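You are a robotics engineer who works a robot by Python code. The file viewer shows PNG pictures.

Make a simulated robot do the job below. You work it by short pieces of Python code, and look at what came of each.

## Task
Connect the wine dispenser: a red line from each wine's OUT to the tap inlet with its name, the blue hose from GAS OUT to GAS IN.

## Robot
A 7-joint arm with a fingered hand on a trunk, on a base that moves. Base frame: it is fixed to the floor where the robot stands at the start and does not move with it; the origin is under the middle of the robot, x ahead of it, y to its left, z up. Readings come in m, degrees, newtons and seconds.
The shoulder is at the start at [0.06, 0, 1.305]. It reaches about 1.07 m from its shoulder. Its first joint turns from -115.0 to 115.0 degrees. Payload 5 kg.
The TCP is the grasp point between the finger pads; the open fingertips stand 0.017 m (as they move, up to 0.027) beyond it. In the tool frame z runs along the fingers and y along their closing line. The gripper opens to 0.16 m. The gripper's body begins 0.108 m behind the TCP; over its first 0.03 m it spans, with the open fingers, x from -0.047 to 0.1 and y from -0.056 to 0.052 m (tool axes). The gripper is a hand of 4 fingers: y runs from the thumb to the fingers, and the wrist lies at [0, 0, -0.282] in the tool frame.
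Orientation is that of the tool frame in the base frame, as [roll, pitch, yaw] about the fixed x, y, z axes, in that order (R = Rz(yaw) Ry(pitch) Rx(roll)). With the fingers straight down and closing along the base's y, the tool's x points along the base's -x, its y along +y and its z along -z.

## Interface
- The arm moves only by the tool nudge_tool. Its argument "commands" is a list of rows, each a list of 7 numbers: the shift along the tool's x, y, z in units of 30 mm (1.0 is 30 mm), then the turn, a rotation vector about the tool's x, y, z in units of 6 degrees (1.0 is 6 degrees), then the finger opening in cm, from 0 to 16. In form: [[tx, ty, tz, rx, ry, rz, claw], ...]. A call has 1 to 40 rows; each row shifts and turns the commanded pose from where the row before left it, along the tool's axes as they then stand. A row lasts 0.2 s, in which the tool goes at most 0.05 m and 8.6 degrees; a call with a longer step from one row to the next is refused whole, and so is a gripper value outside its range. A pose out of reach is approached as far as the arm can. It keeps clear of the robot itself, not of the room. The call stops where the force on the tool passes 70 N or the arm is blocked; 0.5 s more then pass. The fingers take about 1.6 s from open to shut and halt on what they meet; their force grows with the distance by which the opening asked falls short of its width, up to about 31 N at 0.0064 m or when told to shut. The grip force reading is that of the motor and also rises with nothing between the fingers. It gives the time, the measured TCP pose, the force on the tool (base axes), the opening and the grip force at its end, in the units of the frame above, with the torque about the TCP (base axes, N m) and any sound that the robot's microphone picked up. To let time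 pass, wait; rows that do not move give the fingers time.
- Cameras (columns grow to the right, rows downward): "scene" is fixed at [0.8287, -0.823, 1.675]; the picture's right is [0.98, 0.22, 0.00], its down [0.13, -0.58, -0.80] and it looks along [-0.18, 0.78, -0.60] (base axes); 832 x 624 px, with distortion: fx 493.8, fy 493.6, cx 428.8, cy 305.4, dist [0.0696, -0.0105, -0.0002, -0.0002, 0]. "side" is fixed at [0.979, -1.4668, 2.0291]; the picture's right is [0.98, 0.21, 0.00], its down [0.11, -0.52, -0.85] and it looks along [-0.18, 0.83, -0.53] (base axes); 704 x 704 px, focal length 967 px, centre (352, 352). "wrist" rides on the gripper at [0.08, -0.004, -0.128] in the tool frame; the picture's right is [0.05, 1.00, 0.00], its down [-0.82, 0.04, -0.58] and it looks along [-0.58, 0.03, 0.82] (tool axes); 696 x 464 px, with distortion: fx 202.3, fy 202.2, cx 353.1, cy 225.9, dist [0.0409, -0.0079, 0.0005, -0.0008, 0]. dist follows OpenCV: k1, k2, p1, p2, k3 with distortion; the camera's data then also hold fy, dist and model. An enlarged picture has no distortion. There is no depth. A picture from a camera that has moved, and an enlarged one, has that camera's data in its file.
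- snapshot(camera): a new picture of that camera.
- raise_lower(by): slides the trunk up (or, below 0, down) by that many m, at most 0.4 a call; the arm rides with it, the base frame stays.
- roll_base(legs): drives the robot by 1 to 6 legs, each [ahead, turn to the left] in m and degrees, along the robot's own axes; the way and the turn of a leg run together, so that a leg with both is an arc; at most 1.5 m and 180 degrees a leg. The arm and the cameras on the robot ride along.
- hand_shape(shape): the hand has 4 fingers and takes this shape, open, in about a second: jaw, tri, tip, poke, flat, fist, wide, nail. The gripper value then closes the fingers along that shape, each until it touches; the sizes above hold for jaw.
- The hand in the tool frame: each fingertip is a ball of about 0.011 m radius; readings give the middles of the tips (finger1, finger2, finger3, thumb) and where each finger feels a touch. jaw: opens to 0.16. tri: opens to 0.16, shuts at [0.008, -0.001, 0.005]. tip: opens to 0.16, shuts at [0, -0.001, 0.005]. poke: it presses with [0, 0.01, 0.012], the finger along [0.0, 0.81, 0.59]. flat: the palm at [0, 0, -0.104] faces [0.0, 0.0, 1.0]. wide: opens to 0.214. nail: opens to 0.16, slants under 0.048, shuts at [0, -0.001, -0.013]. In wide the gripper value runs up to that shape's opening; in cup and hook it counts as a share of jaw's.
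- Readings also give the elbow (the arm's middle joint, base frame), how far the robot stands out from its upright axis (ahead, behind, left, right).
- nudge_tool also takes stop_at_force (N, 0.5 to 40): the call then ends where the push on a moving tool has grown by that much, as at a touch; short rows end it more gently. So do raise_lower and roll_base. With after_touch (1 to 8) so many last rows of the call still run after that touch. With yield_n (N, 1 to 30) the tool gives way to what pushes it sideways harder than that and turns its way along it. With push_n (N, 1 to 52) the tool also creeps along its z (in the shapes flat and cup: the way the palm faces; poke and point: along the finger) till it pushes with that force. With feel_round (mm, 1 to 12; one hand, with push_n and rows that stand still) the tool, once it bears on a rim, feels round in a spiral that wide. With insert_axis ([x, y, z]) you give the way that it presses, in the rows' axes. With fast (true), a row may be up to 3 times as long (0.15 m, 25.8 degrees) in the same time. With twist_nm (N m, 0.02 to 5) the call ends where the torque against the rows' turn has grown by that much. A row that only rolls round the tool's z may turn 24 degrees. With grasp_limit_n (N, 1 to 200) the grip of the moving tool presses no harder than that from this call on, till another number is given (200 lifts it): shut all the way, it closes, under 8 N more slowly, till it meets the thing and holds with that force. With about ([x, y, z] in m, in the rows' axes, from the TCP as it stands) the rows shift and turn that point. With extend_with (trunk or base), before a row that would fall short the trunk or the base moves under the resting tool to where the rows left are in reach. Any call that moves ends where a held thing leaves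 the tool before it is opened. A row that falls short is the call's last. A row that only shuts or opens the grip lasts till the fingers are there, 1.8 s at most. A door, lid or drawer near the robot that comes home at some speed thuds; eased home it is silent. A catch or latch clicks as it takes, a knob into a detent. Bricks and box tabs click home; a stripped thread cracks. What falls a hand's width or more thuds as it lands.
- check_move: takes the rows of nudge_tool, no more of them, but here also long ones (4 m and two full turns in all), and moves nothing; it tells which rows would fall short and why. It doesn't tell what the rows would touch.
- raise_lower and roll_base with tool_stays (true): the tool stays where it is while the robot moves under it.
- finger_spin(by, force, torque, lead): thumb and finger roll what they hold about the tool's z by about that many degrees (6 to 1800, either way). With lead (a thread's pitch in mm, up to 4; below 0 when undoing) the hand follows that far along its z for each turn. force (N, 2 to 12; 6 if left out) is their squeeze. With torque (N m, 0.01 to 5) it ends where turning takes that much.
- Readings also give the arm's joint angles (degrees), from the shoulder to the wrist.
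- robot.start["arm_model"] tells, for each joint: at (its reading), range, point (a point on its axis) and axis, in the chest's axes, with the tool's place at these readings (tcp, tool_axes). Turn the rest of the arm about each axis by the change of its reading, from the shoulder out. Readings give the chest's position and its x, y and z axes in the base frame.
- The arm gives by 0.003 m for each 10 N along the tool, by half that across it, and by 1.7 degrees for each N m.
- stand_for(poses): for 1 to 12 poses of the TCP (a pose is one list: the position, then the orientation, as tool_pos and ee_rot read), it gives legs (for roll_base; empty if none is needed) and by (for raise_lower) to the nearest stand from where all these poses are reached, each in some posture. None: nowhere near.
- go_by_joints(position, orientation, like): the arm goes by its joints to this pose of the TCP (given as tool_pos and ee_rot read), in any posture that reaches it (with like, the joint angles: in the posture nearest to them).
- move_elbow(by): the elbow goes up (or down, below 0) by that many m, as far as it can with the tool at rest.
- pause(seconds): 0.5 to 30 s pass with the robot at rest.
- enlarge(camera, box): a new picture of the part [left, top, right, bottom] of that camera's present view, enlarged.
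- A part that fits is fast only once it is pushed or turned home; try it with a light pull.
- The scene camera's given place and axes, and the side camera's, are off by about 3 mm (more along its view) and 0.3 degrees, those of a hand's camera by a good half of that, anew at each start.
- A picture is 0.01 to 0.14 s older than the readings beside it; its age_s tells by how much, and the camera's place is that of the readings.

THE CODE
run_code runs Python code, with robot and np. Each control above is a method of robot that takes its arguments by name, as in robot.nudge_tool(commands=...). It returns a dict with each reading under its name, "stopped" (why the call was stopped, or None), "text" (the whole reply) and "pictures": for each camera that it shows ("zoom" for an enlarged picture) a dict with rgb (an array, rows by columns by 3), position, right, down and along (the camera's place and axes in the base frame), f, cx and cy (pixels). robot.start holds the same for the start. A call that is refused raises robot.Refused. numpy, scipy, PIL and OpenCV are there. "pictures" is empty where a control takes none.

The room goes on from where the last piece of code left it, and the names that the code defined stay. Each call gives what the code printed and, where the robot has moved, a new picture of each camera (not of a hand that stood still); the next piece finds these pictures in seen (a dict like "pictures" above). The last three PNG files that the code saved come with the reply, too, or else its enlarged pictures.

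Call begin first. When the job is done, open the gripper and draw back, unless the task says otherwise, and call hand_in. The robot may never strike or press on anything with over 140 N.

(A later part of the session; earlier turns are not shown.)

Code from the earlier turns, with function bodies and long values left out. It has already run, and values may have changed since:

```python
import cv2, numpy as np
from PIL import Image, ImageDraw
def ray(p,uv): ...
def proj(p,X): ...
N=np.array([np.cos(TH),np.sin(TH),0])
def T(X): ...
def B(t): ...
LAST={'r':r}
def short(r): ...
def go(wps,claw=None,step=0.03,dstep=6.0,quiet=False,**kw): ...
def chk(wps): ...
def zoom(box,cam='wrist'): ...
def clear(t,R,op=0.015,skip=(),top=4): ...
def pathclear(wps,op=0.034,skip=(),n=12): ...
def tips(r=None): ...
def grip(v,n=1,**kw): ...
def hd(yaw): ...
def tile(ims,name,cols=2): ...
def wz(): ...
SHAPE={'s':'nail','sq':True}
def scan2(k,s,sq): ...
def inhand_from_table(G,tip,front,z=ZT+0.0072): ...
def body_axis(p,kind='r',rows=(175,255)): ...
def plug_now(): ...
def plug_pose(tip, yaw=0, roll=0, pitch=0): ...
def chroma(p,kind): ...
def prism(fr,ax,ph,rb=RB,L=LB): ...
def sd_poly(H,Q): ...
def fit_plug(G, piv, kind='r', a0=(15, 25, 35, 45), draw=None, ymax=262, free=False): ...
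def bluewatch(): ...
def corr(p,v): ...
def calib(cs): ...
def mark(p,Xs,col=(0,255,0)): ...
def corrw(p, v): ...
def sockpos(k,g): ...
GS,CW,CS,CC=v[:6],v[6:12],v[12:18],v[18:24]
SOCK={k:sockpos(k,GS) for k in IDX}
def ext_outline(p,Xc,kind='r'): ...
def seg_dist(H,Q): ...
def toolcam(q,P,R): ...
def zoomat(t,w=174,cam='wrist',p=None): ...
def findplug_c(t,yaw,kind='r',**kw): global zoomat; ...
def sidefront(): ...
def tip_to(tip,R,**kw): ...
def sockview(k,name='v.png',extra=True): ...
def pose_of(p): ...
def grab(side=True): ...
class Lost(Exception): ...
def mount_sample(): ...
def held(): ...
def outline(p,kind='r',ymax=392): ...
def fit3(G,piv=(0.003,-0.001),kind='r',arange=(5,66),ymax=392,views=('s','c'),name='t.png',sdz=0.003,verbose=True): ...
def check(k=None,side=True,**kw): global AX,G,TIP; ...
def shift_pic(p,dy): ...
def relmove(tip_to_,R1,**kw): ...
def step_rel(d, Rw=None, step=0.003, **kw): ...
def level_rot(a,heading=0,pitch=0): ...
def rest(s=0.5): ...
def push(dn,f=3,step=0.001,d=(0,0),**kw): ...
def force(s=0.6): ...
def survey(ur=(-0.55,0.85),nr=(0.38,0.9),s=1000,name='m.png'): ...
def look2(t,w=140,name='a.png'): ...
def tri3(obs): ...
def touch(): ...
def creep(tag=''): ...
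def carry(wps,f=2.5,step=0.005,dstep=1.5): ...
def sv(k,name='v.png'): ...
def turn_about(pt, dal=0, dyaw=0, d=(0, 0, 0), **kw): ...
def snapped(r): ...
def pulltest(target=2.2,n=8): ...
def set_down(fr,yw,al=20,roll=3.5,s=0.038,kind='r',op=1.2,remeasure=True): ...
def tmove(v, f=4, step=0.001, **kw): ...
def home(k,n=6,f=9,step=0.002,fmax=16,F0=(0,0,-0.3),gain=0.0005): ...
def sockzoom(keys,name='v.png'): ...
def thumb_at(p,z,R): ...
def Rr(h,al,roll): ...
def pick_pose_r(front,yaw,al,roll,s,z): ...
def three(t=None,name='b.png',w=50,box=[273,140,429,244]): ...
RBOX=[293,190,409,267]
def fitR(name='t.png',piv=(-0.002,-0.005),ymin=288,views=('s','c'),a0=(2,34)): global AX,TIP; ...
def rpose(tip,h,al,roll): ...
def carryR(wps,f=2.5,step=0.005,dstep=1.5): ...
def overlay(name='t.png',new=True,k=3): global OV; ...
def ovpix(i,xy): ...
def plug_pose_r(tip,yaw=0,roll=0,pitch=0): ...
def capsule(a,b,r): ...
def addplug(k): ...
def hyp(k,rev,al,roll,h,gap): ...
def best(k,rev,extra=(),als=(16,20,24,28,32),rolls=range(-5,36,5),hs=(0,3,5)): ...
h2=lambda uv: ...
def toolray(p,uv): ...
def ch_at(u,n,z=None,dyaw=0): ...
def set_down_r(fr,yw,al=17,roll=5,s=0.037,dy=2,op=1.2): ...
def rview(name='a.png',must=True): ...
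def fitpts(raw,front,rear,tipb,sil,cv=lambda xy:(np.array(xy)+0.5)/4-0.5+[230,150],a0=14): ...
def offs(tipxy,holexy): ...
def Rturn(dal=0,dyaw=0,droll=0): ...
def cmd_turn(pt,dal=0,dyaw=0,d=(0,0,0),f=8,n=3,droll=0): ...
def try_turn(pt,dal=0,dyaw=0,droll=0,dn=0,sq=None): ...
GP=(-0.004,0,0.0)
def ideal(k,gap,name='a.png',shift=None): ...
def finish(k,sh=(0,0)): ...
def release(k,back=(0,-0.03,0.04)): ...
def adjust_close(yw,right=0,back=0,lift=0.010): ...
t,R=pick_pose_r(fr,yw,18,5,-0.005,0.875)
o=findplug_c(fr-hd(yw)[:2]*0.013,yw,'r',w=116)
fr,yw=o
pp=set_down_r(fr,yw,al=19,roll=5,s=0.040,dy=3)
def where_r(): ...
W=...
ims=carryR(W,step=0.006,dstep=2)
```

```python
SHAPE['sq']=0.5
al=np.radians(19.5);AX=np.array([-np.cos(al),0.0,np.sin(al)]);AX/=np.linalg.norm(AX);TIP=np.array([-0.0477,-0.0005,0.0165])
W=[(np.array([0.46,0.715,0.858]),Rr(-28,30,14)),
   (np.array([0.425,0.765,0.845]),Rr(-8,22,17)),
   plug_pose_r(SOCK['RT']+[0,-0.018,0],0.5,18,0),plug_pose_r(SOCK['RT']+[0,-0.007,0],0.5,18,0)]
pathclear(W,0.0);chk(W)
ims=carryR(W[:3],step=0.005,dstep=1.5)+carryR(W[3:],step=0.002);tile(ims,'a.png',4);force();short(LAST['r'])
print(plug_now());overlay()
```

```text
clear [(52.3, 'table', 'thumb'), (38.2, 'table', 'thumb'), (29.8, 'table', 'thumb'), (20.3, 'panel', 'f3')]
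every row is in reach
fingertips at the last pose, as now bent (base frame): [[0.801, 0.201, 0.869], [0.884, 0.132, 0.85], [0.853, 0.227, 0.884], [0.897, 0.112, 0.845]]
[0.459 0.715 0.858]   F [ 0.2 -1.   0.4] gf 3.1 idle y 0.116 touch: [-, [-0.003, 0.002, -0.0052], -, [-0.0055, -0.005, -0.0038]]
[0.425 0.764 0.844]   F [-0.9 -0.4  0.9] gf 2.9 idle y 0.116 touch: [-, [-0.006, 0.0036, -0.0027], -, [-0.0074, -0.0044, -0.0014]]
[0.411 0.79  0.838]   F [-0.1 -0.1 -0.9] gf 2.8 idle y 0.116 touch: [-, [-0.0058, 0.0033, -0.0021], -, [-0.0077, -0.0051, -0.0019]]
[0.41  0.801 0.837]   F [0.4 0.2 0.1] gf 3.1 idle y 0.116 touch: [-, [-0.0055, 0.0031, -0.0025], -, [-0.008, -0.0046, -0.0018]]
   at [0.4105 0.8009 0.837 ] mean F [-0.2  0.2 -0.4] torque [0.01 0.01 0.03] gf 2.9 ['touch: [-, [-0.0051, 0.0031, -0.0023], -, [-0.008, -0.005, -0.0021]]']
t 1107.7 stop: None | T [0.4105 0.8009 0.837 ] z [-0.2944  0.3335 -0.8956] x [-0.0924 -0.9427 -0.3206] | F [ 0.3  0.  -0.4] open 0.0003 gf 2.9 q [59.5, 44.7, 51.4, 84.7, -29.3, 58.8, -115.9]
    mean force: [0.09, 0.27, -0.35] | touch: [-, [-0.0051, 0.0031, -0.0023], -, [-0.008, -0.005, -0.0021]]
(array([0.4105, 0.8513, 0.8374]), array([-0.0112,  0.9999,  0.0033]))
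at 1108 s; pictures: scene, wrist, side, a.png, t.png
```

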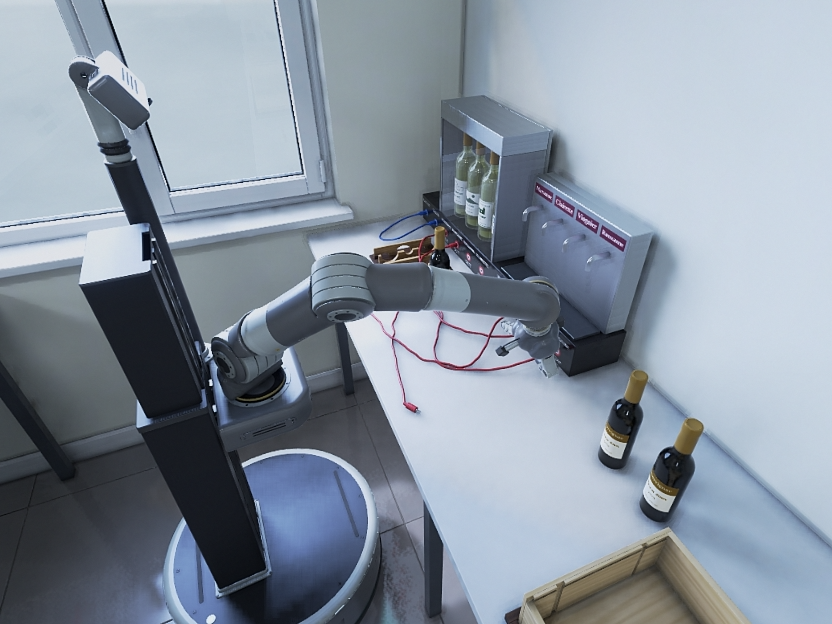

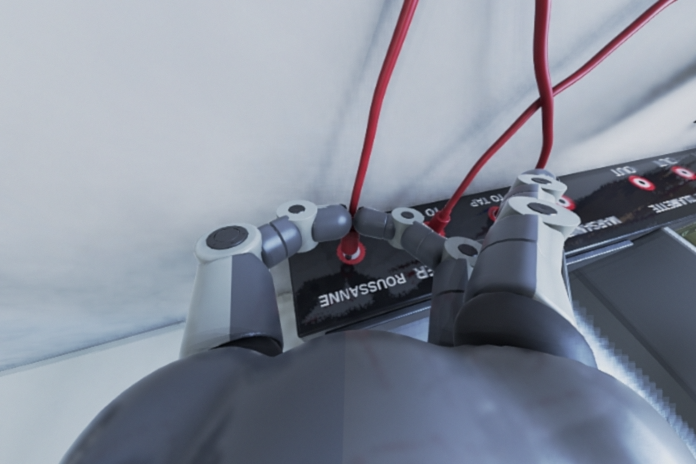

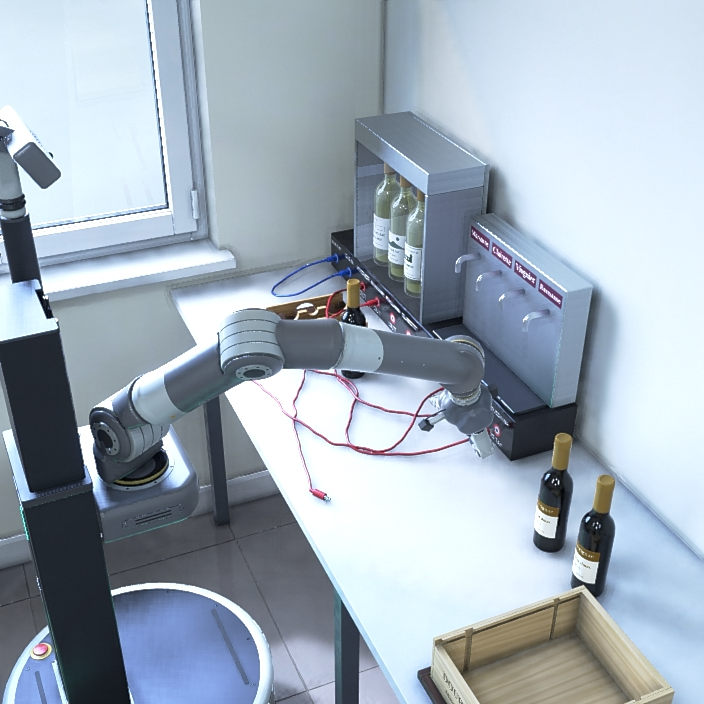

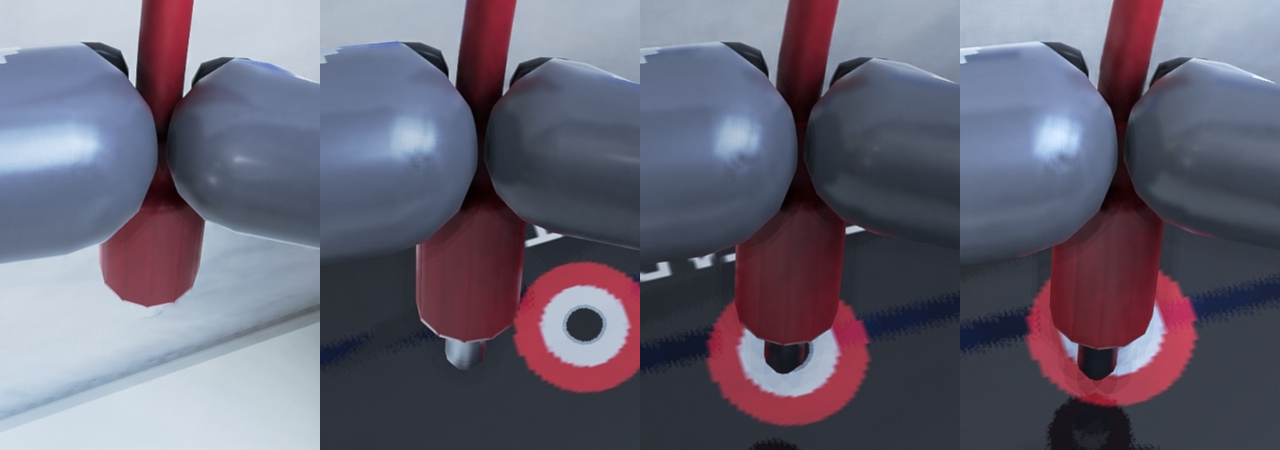

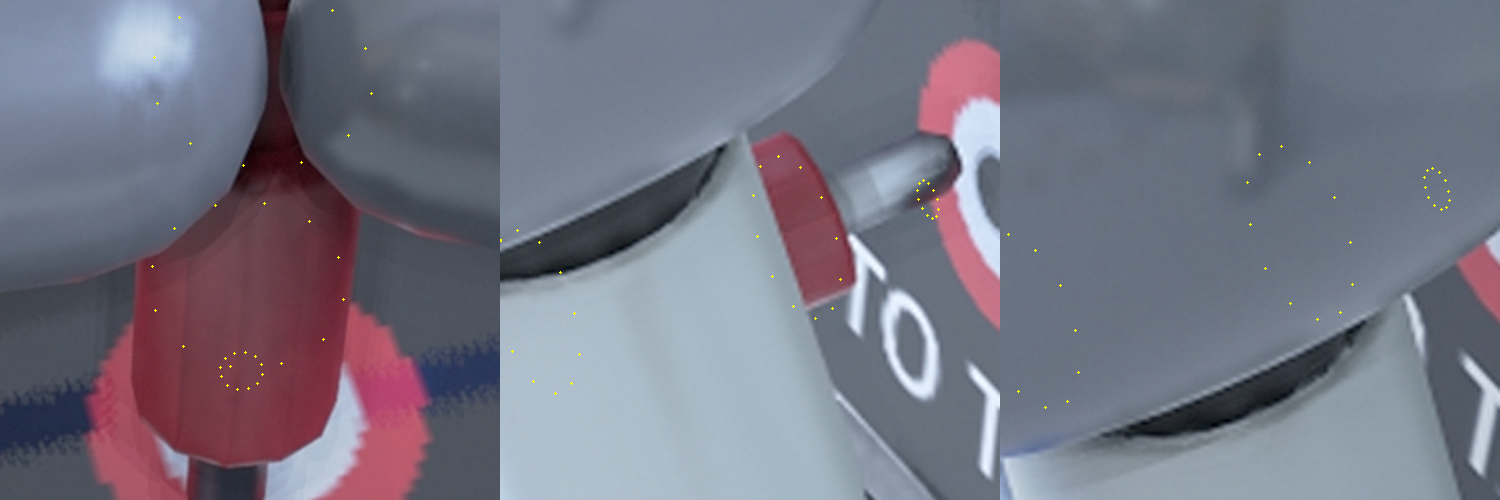

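```python
tmove([0,-0.005,0],3)
al=np.radians(8);AX=np.array([-np.cos(al),-0.01,np.sin(al)]);AX/=np.linalg.norm(AX);TIP=np.array([-0.0505,-0.0012,0.0075])
for roll in (10,14,18):
    for g in (-0.006,0.004):
        print(roll,g,clear(*plug_pose_r(SOCK['RT']+[0,g,0],0.5,roll,0),0.0))
look2([0.42,0.85,0.95],150)
```

```text
10 -0.006 [(17.9, 'plugVT', 'f3'), (18.1, 'panel', 'f3'), (27.1, 'tower', 'f3'), (37.2, 'table', 'thumb')]
10 0.004 [(8.1, 'panel', 'f3'), (17.2, 'tower', 'f3'), (17.9, 'plugVT', 'f3'), (37.2, 'table', 'thumb')]
14 -0.006 [(18.1, 'panel', 'f3'), (23.8, 'plugVT', 'f3'), (26.4, 'tower', 'f3'), (34.3, 'table', 'thumb')]
14 0.004 [(8.1, 'panel', 'f3'), (16.4, 'tower', 'f3'), (23.7, 'plugVT', 'f3'), (34.3, 'table', 'thumb')]
18 -0.006 [(18.1, 'panel', 'f3'), (26.1, 'tower', 'f3'), (29.7, 'plugVT', 'f3'), (31.5, 'table', 'thumb')]
18 0.004 [(8.1, 'panel', 'f3'), (16.1, 'tower', 'f3'), (29.7, 'plugVT', 'f3'), (31.5, 'table', 'thumb')]
at 1109 s; pictures: scene, wrist, side, a.png
```

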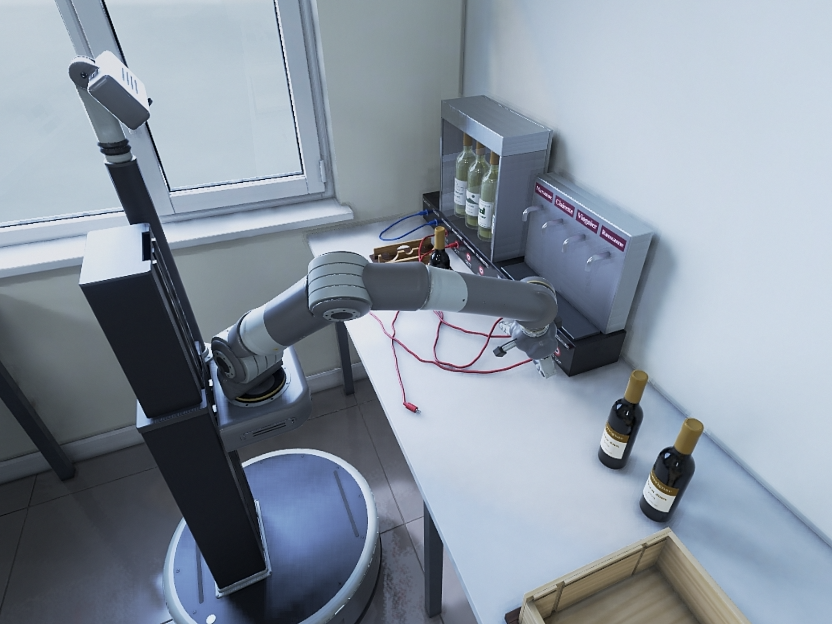

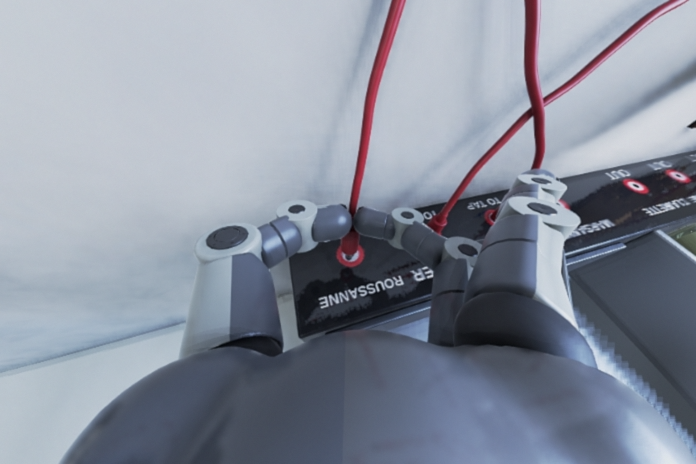

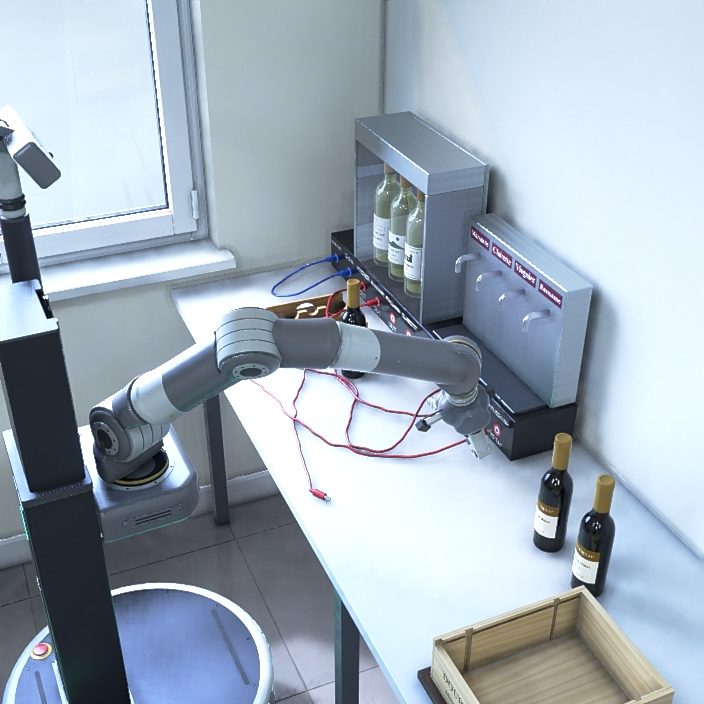

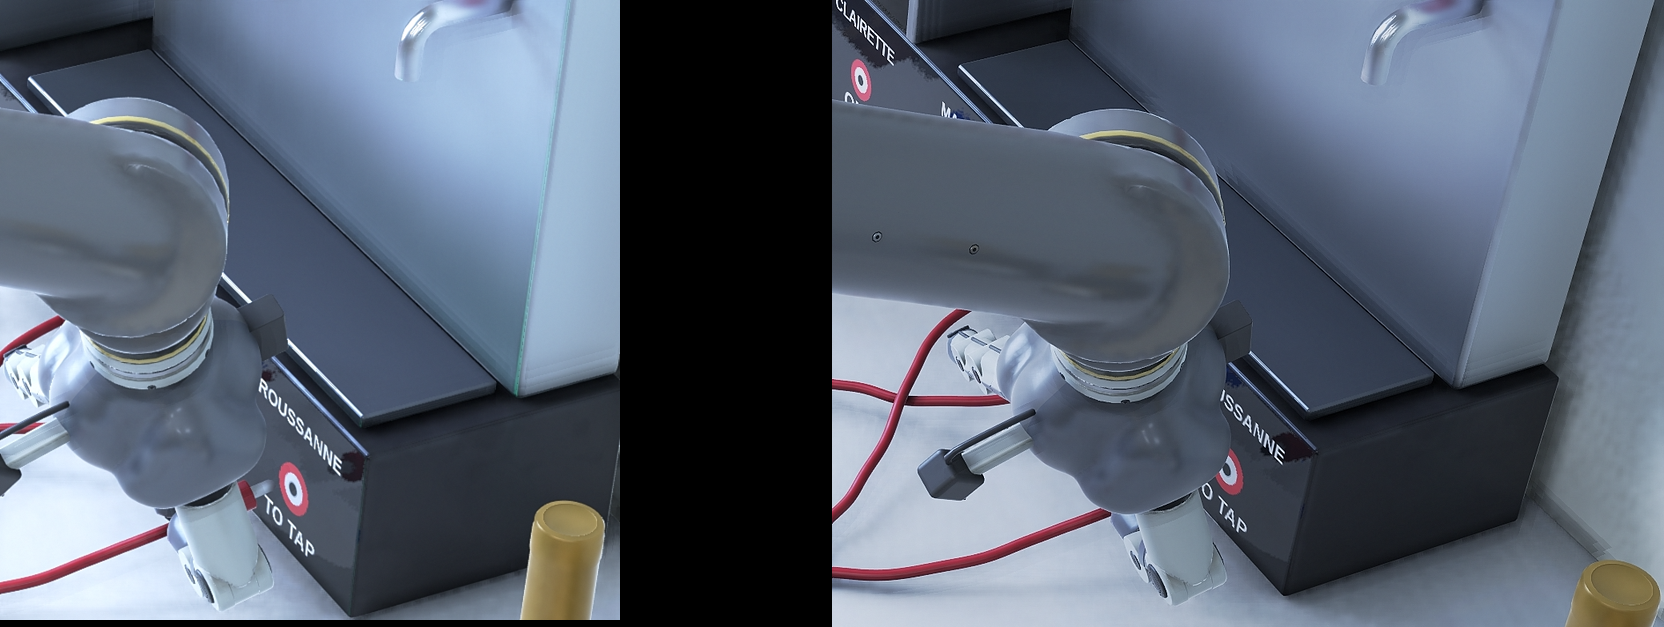

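```python
W=[plug_pose_r(SOCK['RT']+[0,-0.009,0],0.5,11,0)]
pathclear(W,0.0);chk(W)
ims=carryR(W,step=0.002,dstep=1);force();ims[0].save('a.png');short(LAST['r'])
print(plug_now());overlay()
```

```text
clear [(19.5, 'plugVT', 'f3')]
every row is in reach
fingertips at the last pose, as now bent (base frame): [[0.797, 0.199, 0.861], [0.883, 0.132, 0.849], [0.848, 0.231, 0.866], [0.897, 0.113, 0.847]]
[0.41  0.798 0.837]   F [-0.1 -1.  -0.3] gf 3.3 idle y 0.116 touch: [-, [-0.0049, 0.0029, -0.001], -, [-0.0071, -0.0059, -0.0018]]
   at [0.4108 0.7983 0.8368] mean F [ 0.4 -0.2 -0. ] torque [-0.01 -0.03  0.01] gf 2.5 ['touch: [-, [-0.0049, 0.0026, -0.0018], -, [-0.0076, -0.0054, -0.0023]]']
t 1113.3 stop: None | T [0.4108 0.7983 0.8368] z [-0.1903  0.1407 -0.9716] x [-0.0035 -0.9898 -0.1426] | F [-0.6 -0.1  0.7] open 0.0002 gf 2.5 q [47.8, 45.6, 43.5, 74.0, -40.2, 76.6, -118.4]
    mean force: [0.02, -0.44, -0.02] | touch: [-, [-0.0049, 0.0026, -0.0018], -, [-0.0076, -0.0054, -0.0023]]
(array([0.4107, 0.8494, 0.8365]), array([-0.0132,  0.9999,  0.0041]))
at 1113 s; pictures: scene, wrist, side, a.png, t.png
```

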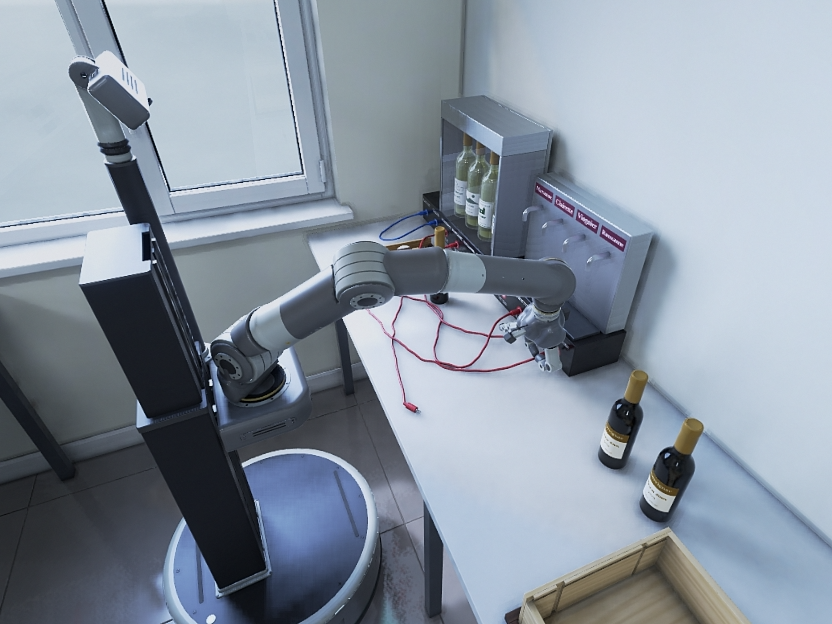

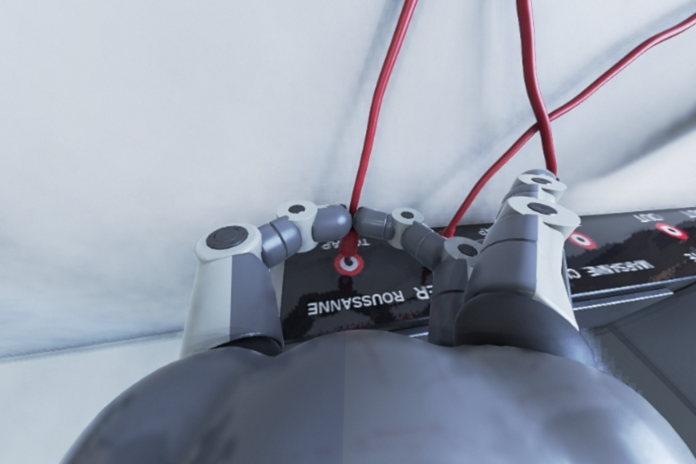

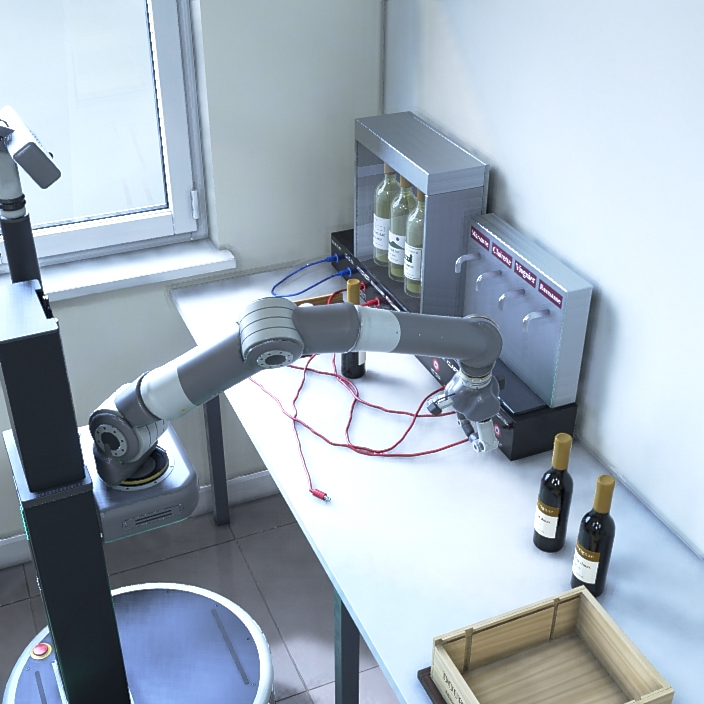

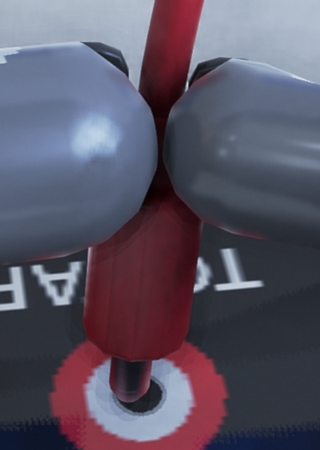

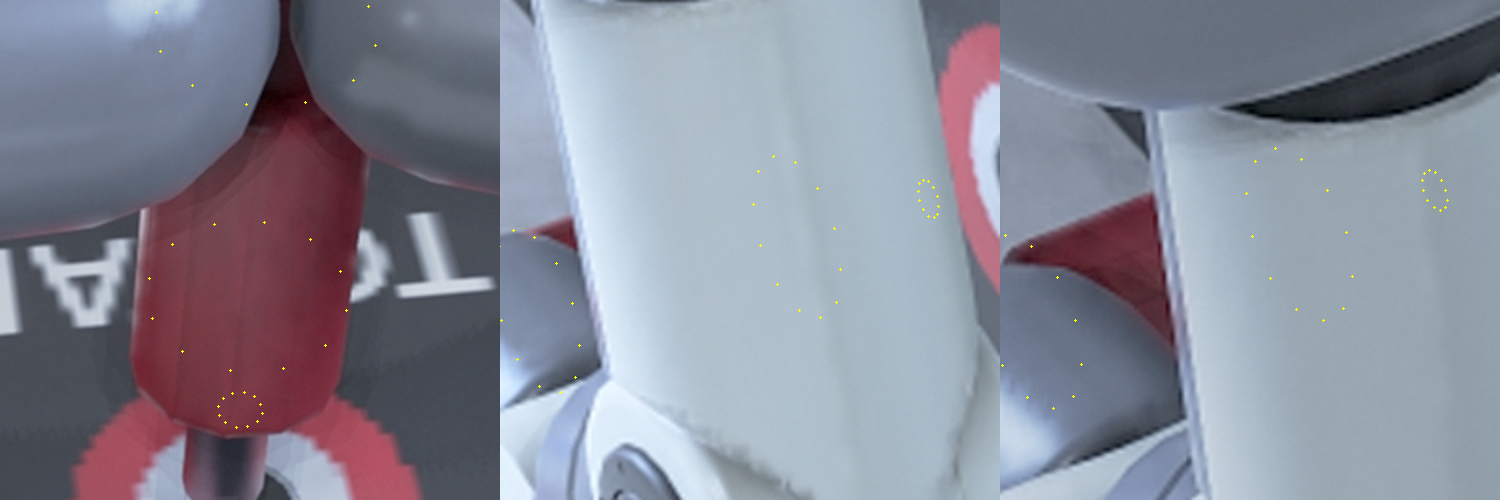

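```python
def mirview(k,name='a.png',w=116):
    global MV
    raw=zoomat(SOCK[k]+[0,0,0],w);p=corrw(raw,CW);c0=proj(p,B(SOCK[k]))
    box=(int(c0[0]-110),max(0,int(c0[1]-190)),int(c0[0]+110),min(464,int(c0[1]+190)))
    I=Image.fromarray((255*(p['rgb']/255.)**0.55).astype(np.uint8)).crop(box);I=I.resize((I.width*3,I.height*3),Image.BICUBIC);I.save(name);MV=(p,box,raw)
def mpix(xy): return (np.array(xy)+0.5)/3-0.5+np.array(MV[1][:2])
def mirror3(xy,xyr,hole,k):
    p=MV[0];o,d=ray(p,mpix(hole));npl=SOCK[k][1]+0.0008;H=o+d*(npl-o@N)/(d@N)
    o1,d1=ray(p,mpix(xy));o2,d2=ray(p,mpix(xyr));o2=o2-2*N*(o2@N-npl);d2=d2-2*N*(d2@N)
    A=np.zeros((3,3));b=np.zeros(3)
    for o_,d_ in ((o1,d1),(o2,d2)): M=np.eye(3)-np.outer(d_,d_);A+=M;b+=M@o_
    X=np.linalg.solve(A,b);print('point minus hole mm',(T(X-H)*1e3).round(1));return T(X-H)
mirview('RT')
```

```text
at 1113 s; pictures: a.png
```

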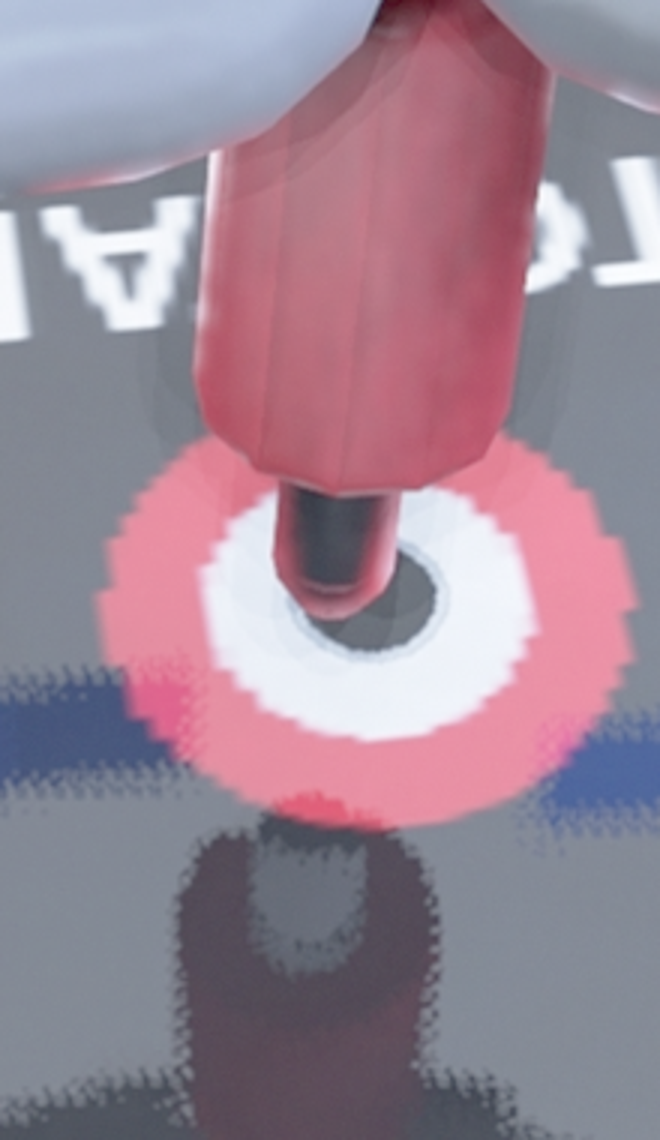

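```python
a=mirror3((330,592),(314,820),(368,597),'RT');b=mirror3((352,383),(308,928),(368,597),'RT');v=a-b;print(np.linalg.norm(v),'heading',np.degrees(np.arctan2(-v[0],v[1])),'pitch',np.degrees(np.arcsin(v[2]/np.linalg.norm(v))))
```

```text
point minus hole mm [ 3.5 -9.9  6.6]
point minus hole mm [  2.9 -23.6   4.8]
0.013762906298150236 heading -2.6175267957073403 pitch 7.636440104620751
at 1113 s; pictures: none, as the robot has not moved
```

```python
tmove([-0.0035,0.002,-0.0066],2,step=0.001);tmove([0,0.0045,0],2,step=0.001);force();mirview('RT')
```

```text
at [0.4064 0.8049 0.8294] mean F [-0.1 -0.1 -0.1] torque [-0.01 -0.    0.  ] gf 3.5 ['touch: [-, [-0.0052, 0.0024, -0.002], -, [-0.0082, -0.0056, -0.0027]]']
at 1117 s; pictures: scene, wrist, side, a.png
```

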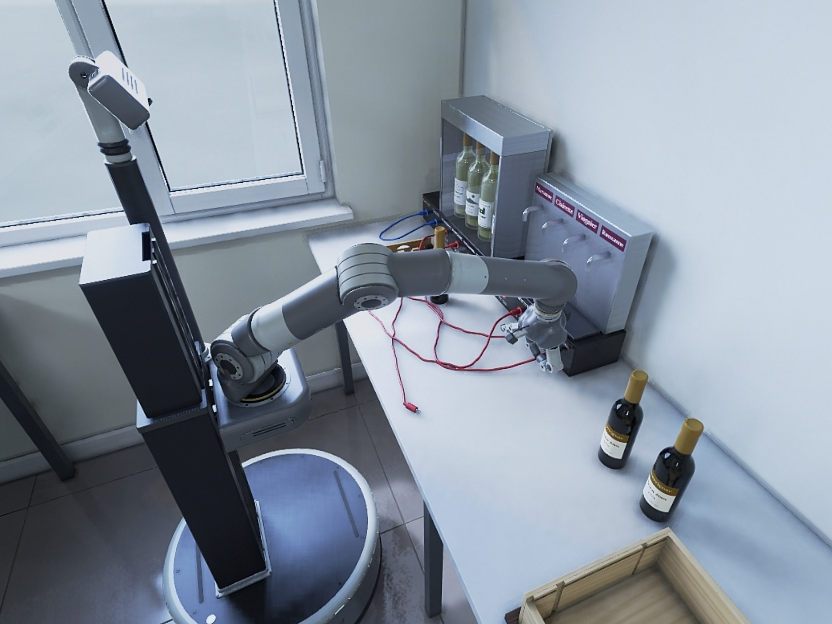

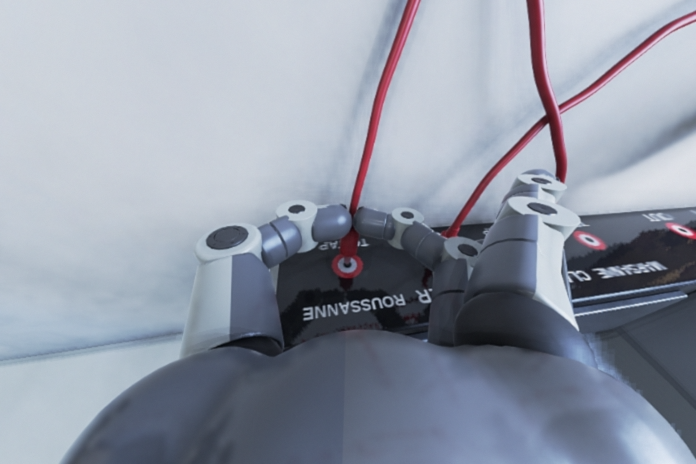

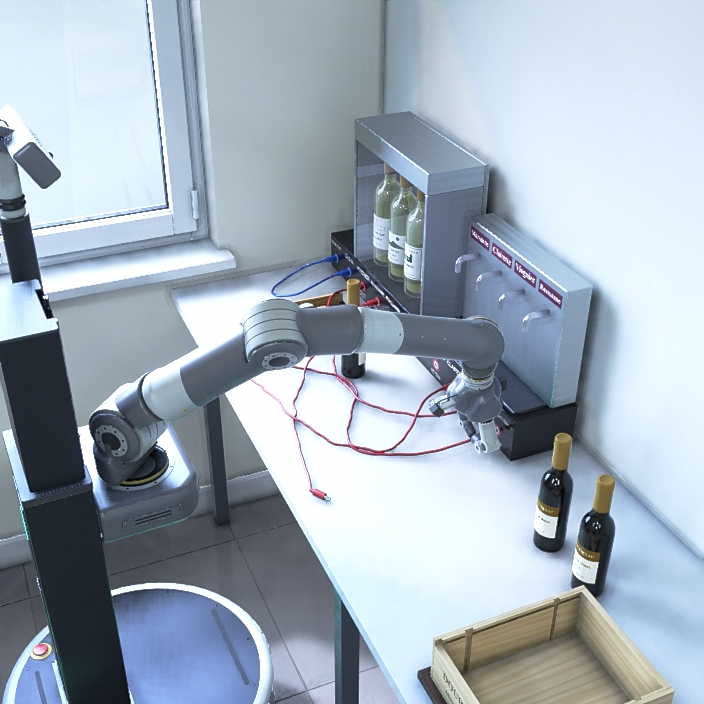

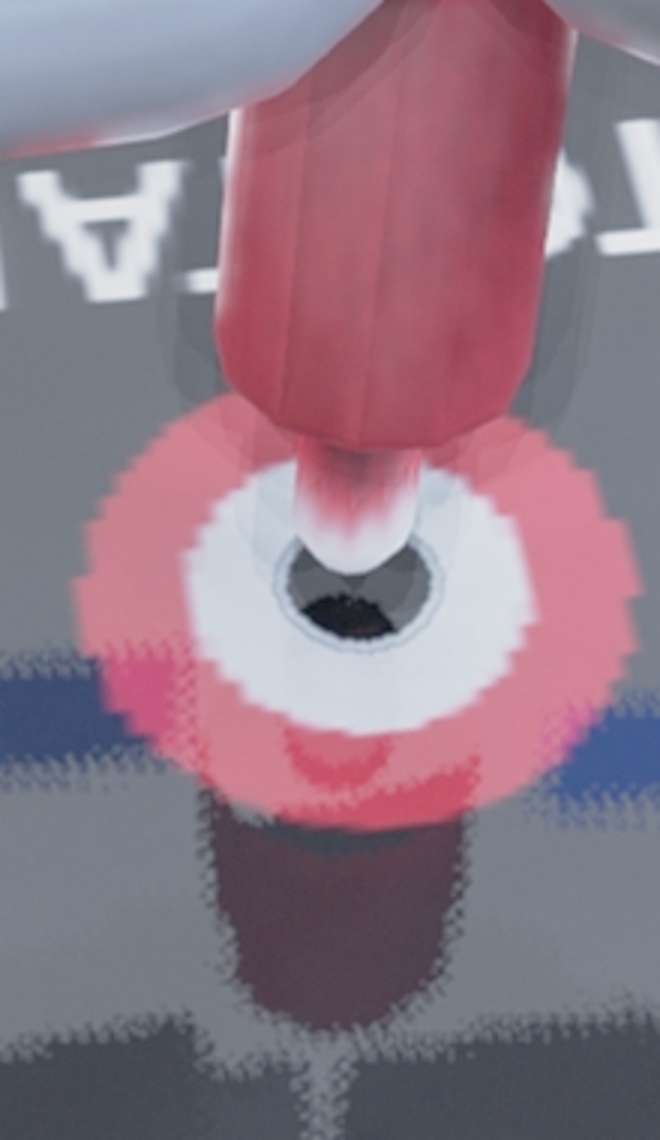

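```python
a=mirror3((353,549),(347,622),(359,583),'RT')
push(0.0065,2.2,step=0.0007,d=(-0.0003,0.0003));force();ideal('RT',0.010,'b.png')
cmd_turn(GP,4,0,d=(0.0008,0.0008,0.003),f=3,n=4,droll=2);force()
cmd_turn(GP,5,1,d=(0.0008,0.0008,0.003),f=3,n=4,droll=3);force();ideal('RT',0.009)
```

```text
point minus hole mm [ 0.5 -3.   0.1]
t 1119.5 stop: None | T [0.4063 0.8097 0.8307] z [-0.1903  0.1407 -0.9716] x [-0.0035 -0.9898 -0.1426] | F [-0.3 -0.   0.3] open 0.0002 gf 3.4 q [45.8, 47.3, 42.7, 71.6, -40.9, 77.1, -118.1]
    touch: [-, [-0.0044, 0.003, -0.0013], -, [-0.0078, -0.0038, -0.0014]]
   at [0.4062 0.8097 0.8309] mean F [-0.  -0.4 -0.3] torque [ 0.01  0.01 -0.02] gf 2.9 ['touch: [-, [-0.004, 0.0027, -0.002], -, [-0.0076, -0.0046, -0.0015]]']
ring (np.float64(20.34289386735411), 15, 6, 0.014)
   at [0.4077 0.8117 0.8317] mean F [ 0.1 -0.1 -0.8] torque [0.04 0.01 0.01] gf 3.1 ['touch: [-, [-0.0041, 0.0011, -0.0035], -, [-0.0071, -0.0053, -0.002]]']
   at [0.4097 0.8136 0.835 ] mean F [ 0.2 -1.7 -0.9] torque [-0.01  0.02 -0.04] gf 2.6 ['touch: [-, [-0.0041, 0.0026, -0.003], -, [-0.0071, -0.0052, -0.002]]']
ring (np.float64(21.429921507456733), 19, 16, 0.014)
at 1124 s; pictures: scene, wrist, side, b.png, a.png
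```

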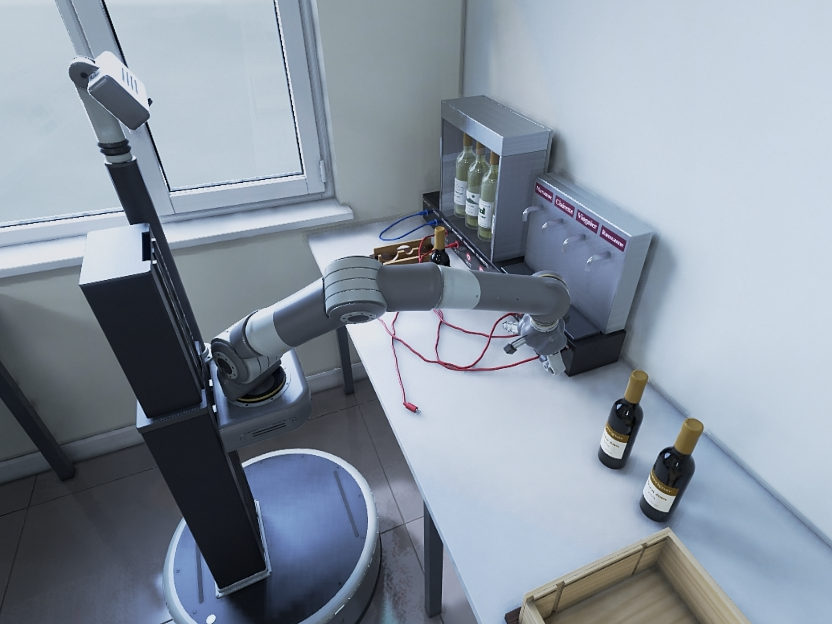

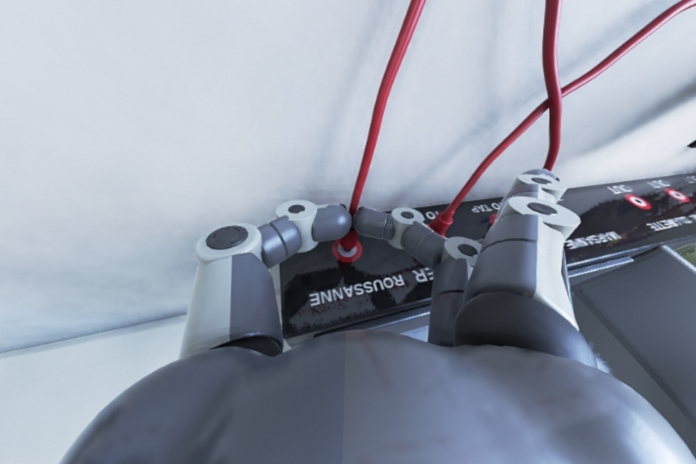

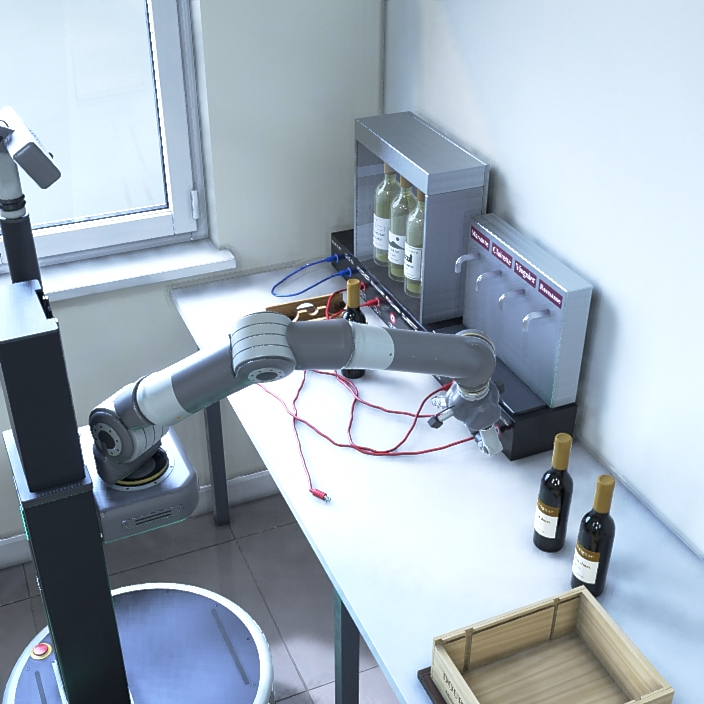

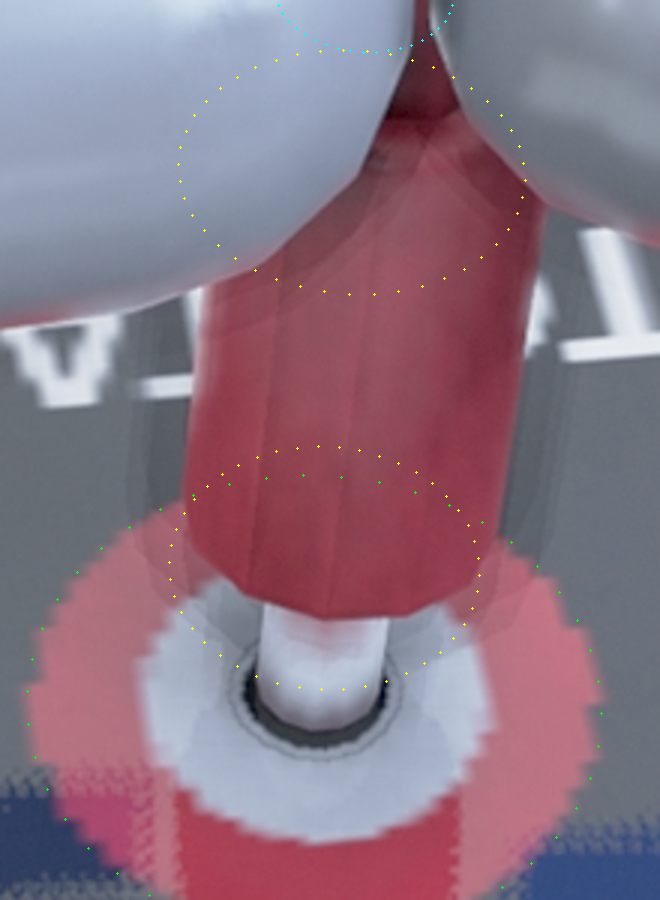

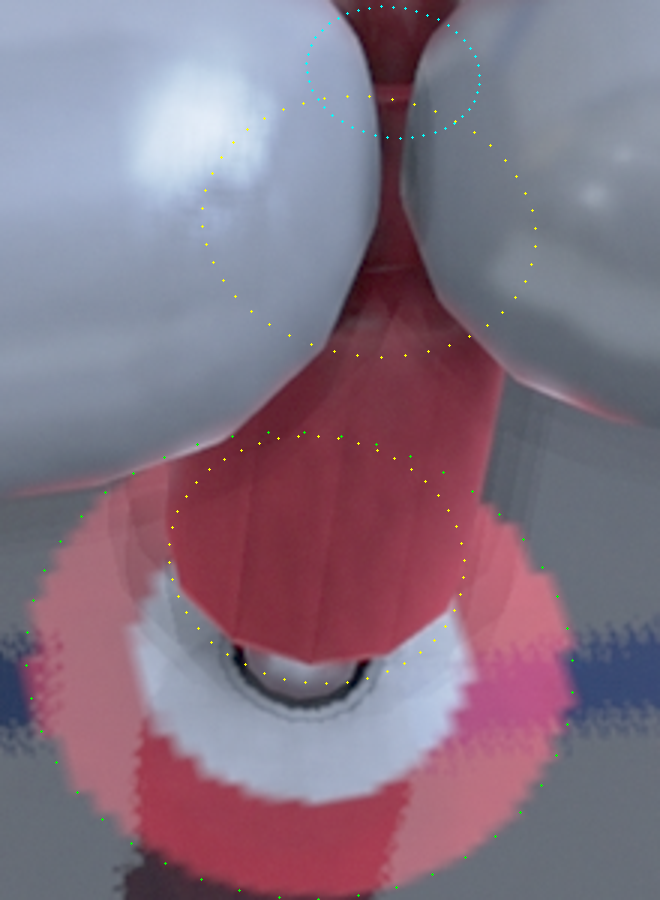

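```python
print(try_turn(GP,3,3,2,0.0105,sq=True))
cmd_turn(GP,3,3,d=(0.0,0.0005,0.0012),f=4,n=4,droll=2);grip(0,2,grasp_limit_n=8);force()
ok=home('RT',4,gain=0);ideal('RT',0.004);print(tips())
```

```text
[(5.1, 'panel', 'f3'), (14.3, 'plugVT', 'f3'), (16.2, 'tower', 'f3'), (27.7, 'table', 'thumb')]
t 1125.9 stop: None | T [0.4092 0.8112 0.8366] z [-0.3306  0.3137 -0.8901] x [ 0.0246 -0.94   -0.3404] | F [ 0.3 -0.8 -1.4] open 0.0002 gf 3.7 q [58.7, 48.3, 53.1, 80.3, -32.3, 63.1, -123.4]
    mean force: [-0.53, -0.47, -0.59] | touch: [-, [-0.0023, 0.0014, -0.0044], -, [-0.0069, -0.0065, -0.0008]]
   at [0.4092 0.8112 0.8366] mean F [ 0.4 -1.1 -0.9] torque [-0.04  0.02  0.01] gf 4.0 ['touch: [-, [-0.0019, 0.0024, -0.0034], -, [-0.0074, -0.0056, -0.0013]]']
   step [ 0.  2. -0.]   at [0.4091 0.8139 0.8347] mean F [ 0.5 -2.9 -0.4] torque [-0.04  0.   -0.07] gf 8.1 ['touch: [-, [-0.0021, 0.0017, -0.0037], -, [-0.007, -0.0056, -0.0009]]']
   step [ 0.  2. -0.]   at [0.4094 0.8148 0.8358] mean F [ 0.6 -3.6 -0.8] torque [ 0.01  0.03 -0.07] gf 8.2 ['touch: [-, [-0.0031, 0.0024, -0.0025], -, [-0.0071, -0.0061, -0.0013]]']
   step [ 0.  2. -0.]   at [0.4116 0.8169 0.835 ] mean F [ 0.6 -6.3 -0.9] torque [ 0.02 -0.   -0.1 ] gf 7.7 ['touch: [-, [-0.0029, 0.0031, -0.0024], -, [-0.0067, -0.0064, -0.0009]]']
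   step [ 0.  2. -0.]   at [0.4102 0.8197 0.8347] mean F [ 0.8 -5.1 -0.6] torque [ 0.02  0.03 -0.08] gf 8.1 ['touch: [-, [-0.0027, 0.0034, -0.0031], -, [-0.0061, -0.0068, -0.001]]']
ring (np.float64(16.276848893796537), 18, 11, 0.014)
[[0.3166 0.779  0.8521]
 [0.4044 0.8149 0.8476]
 [0.3182 0.8365 0.87  ]
 [0.4279 0.8183 0.8421]]
at 1133 s; pictures: scene, wrist, side, a.png
```

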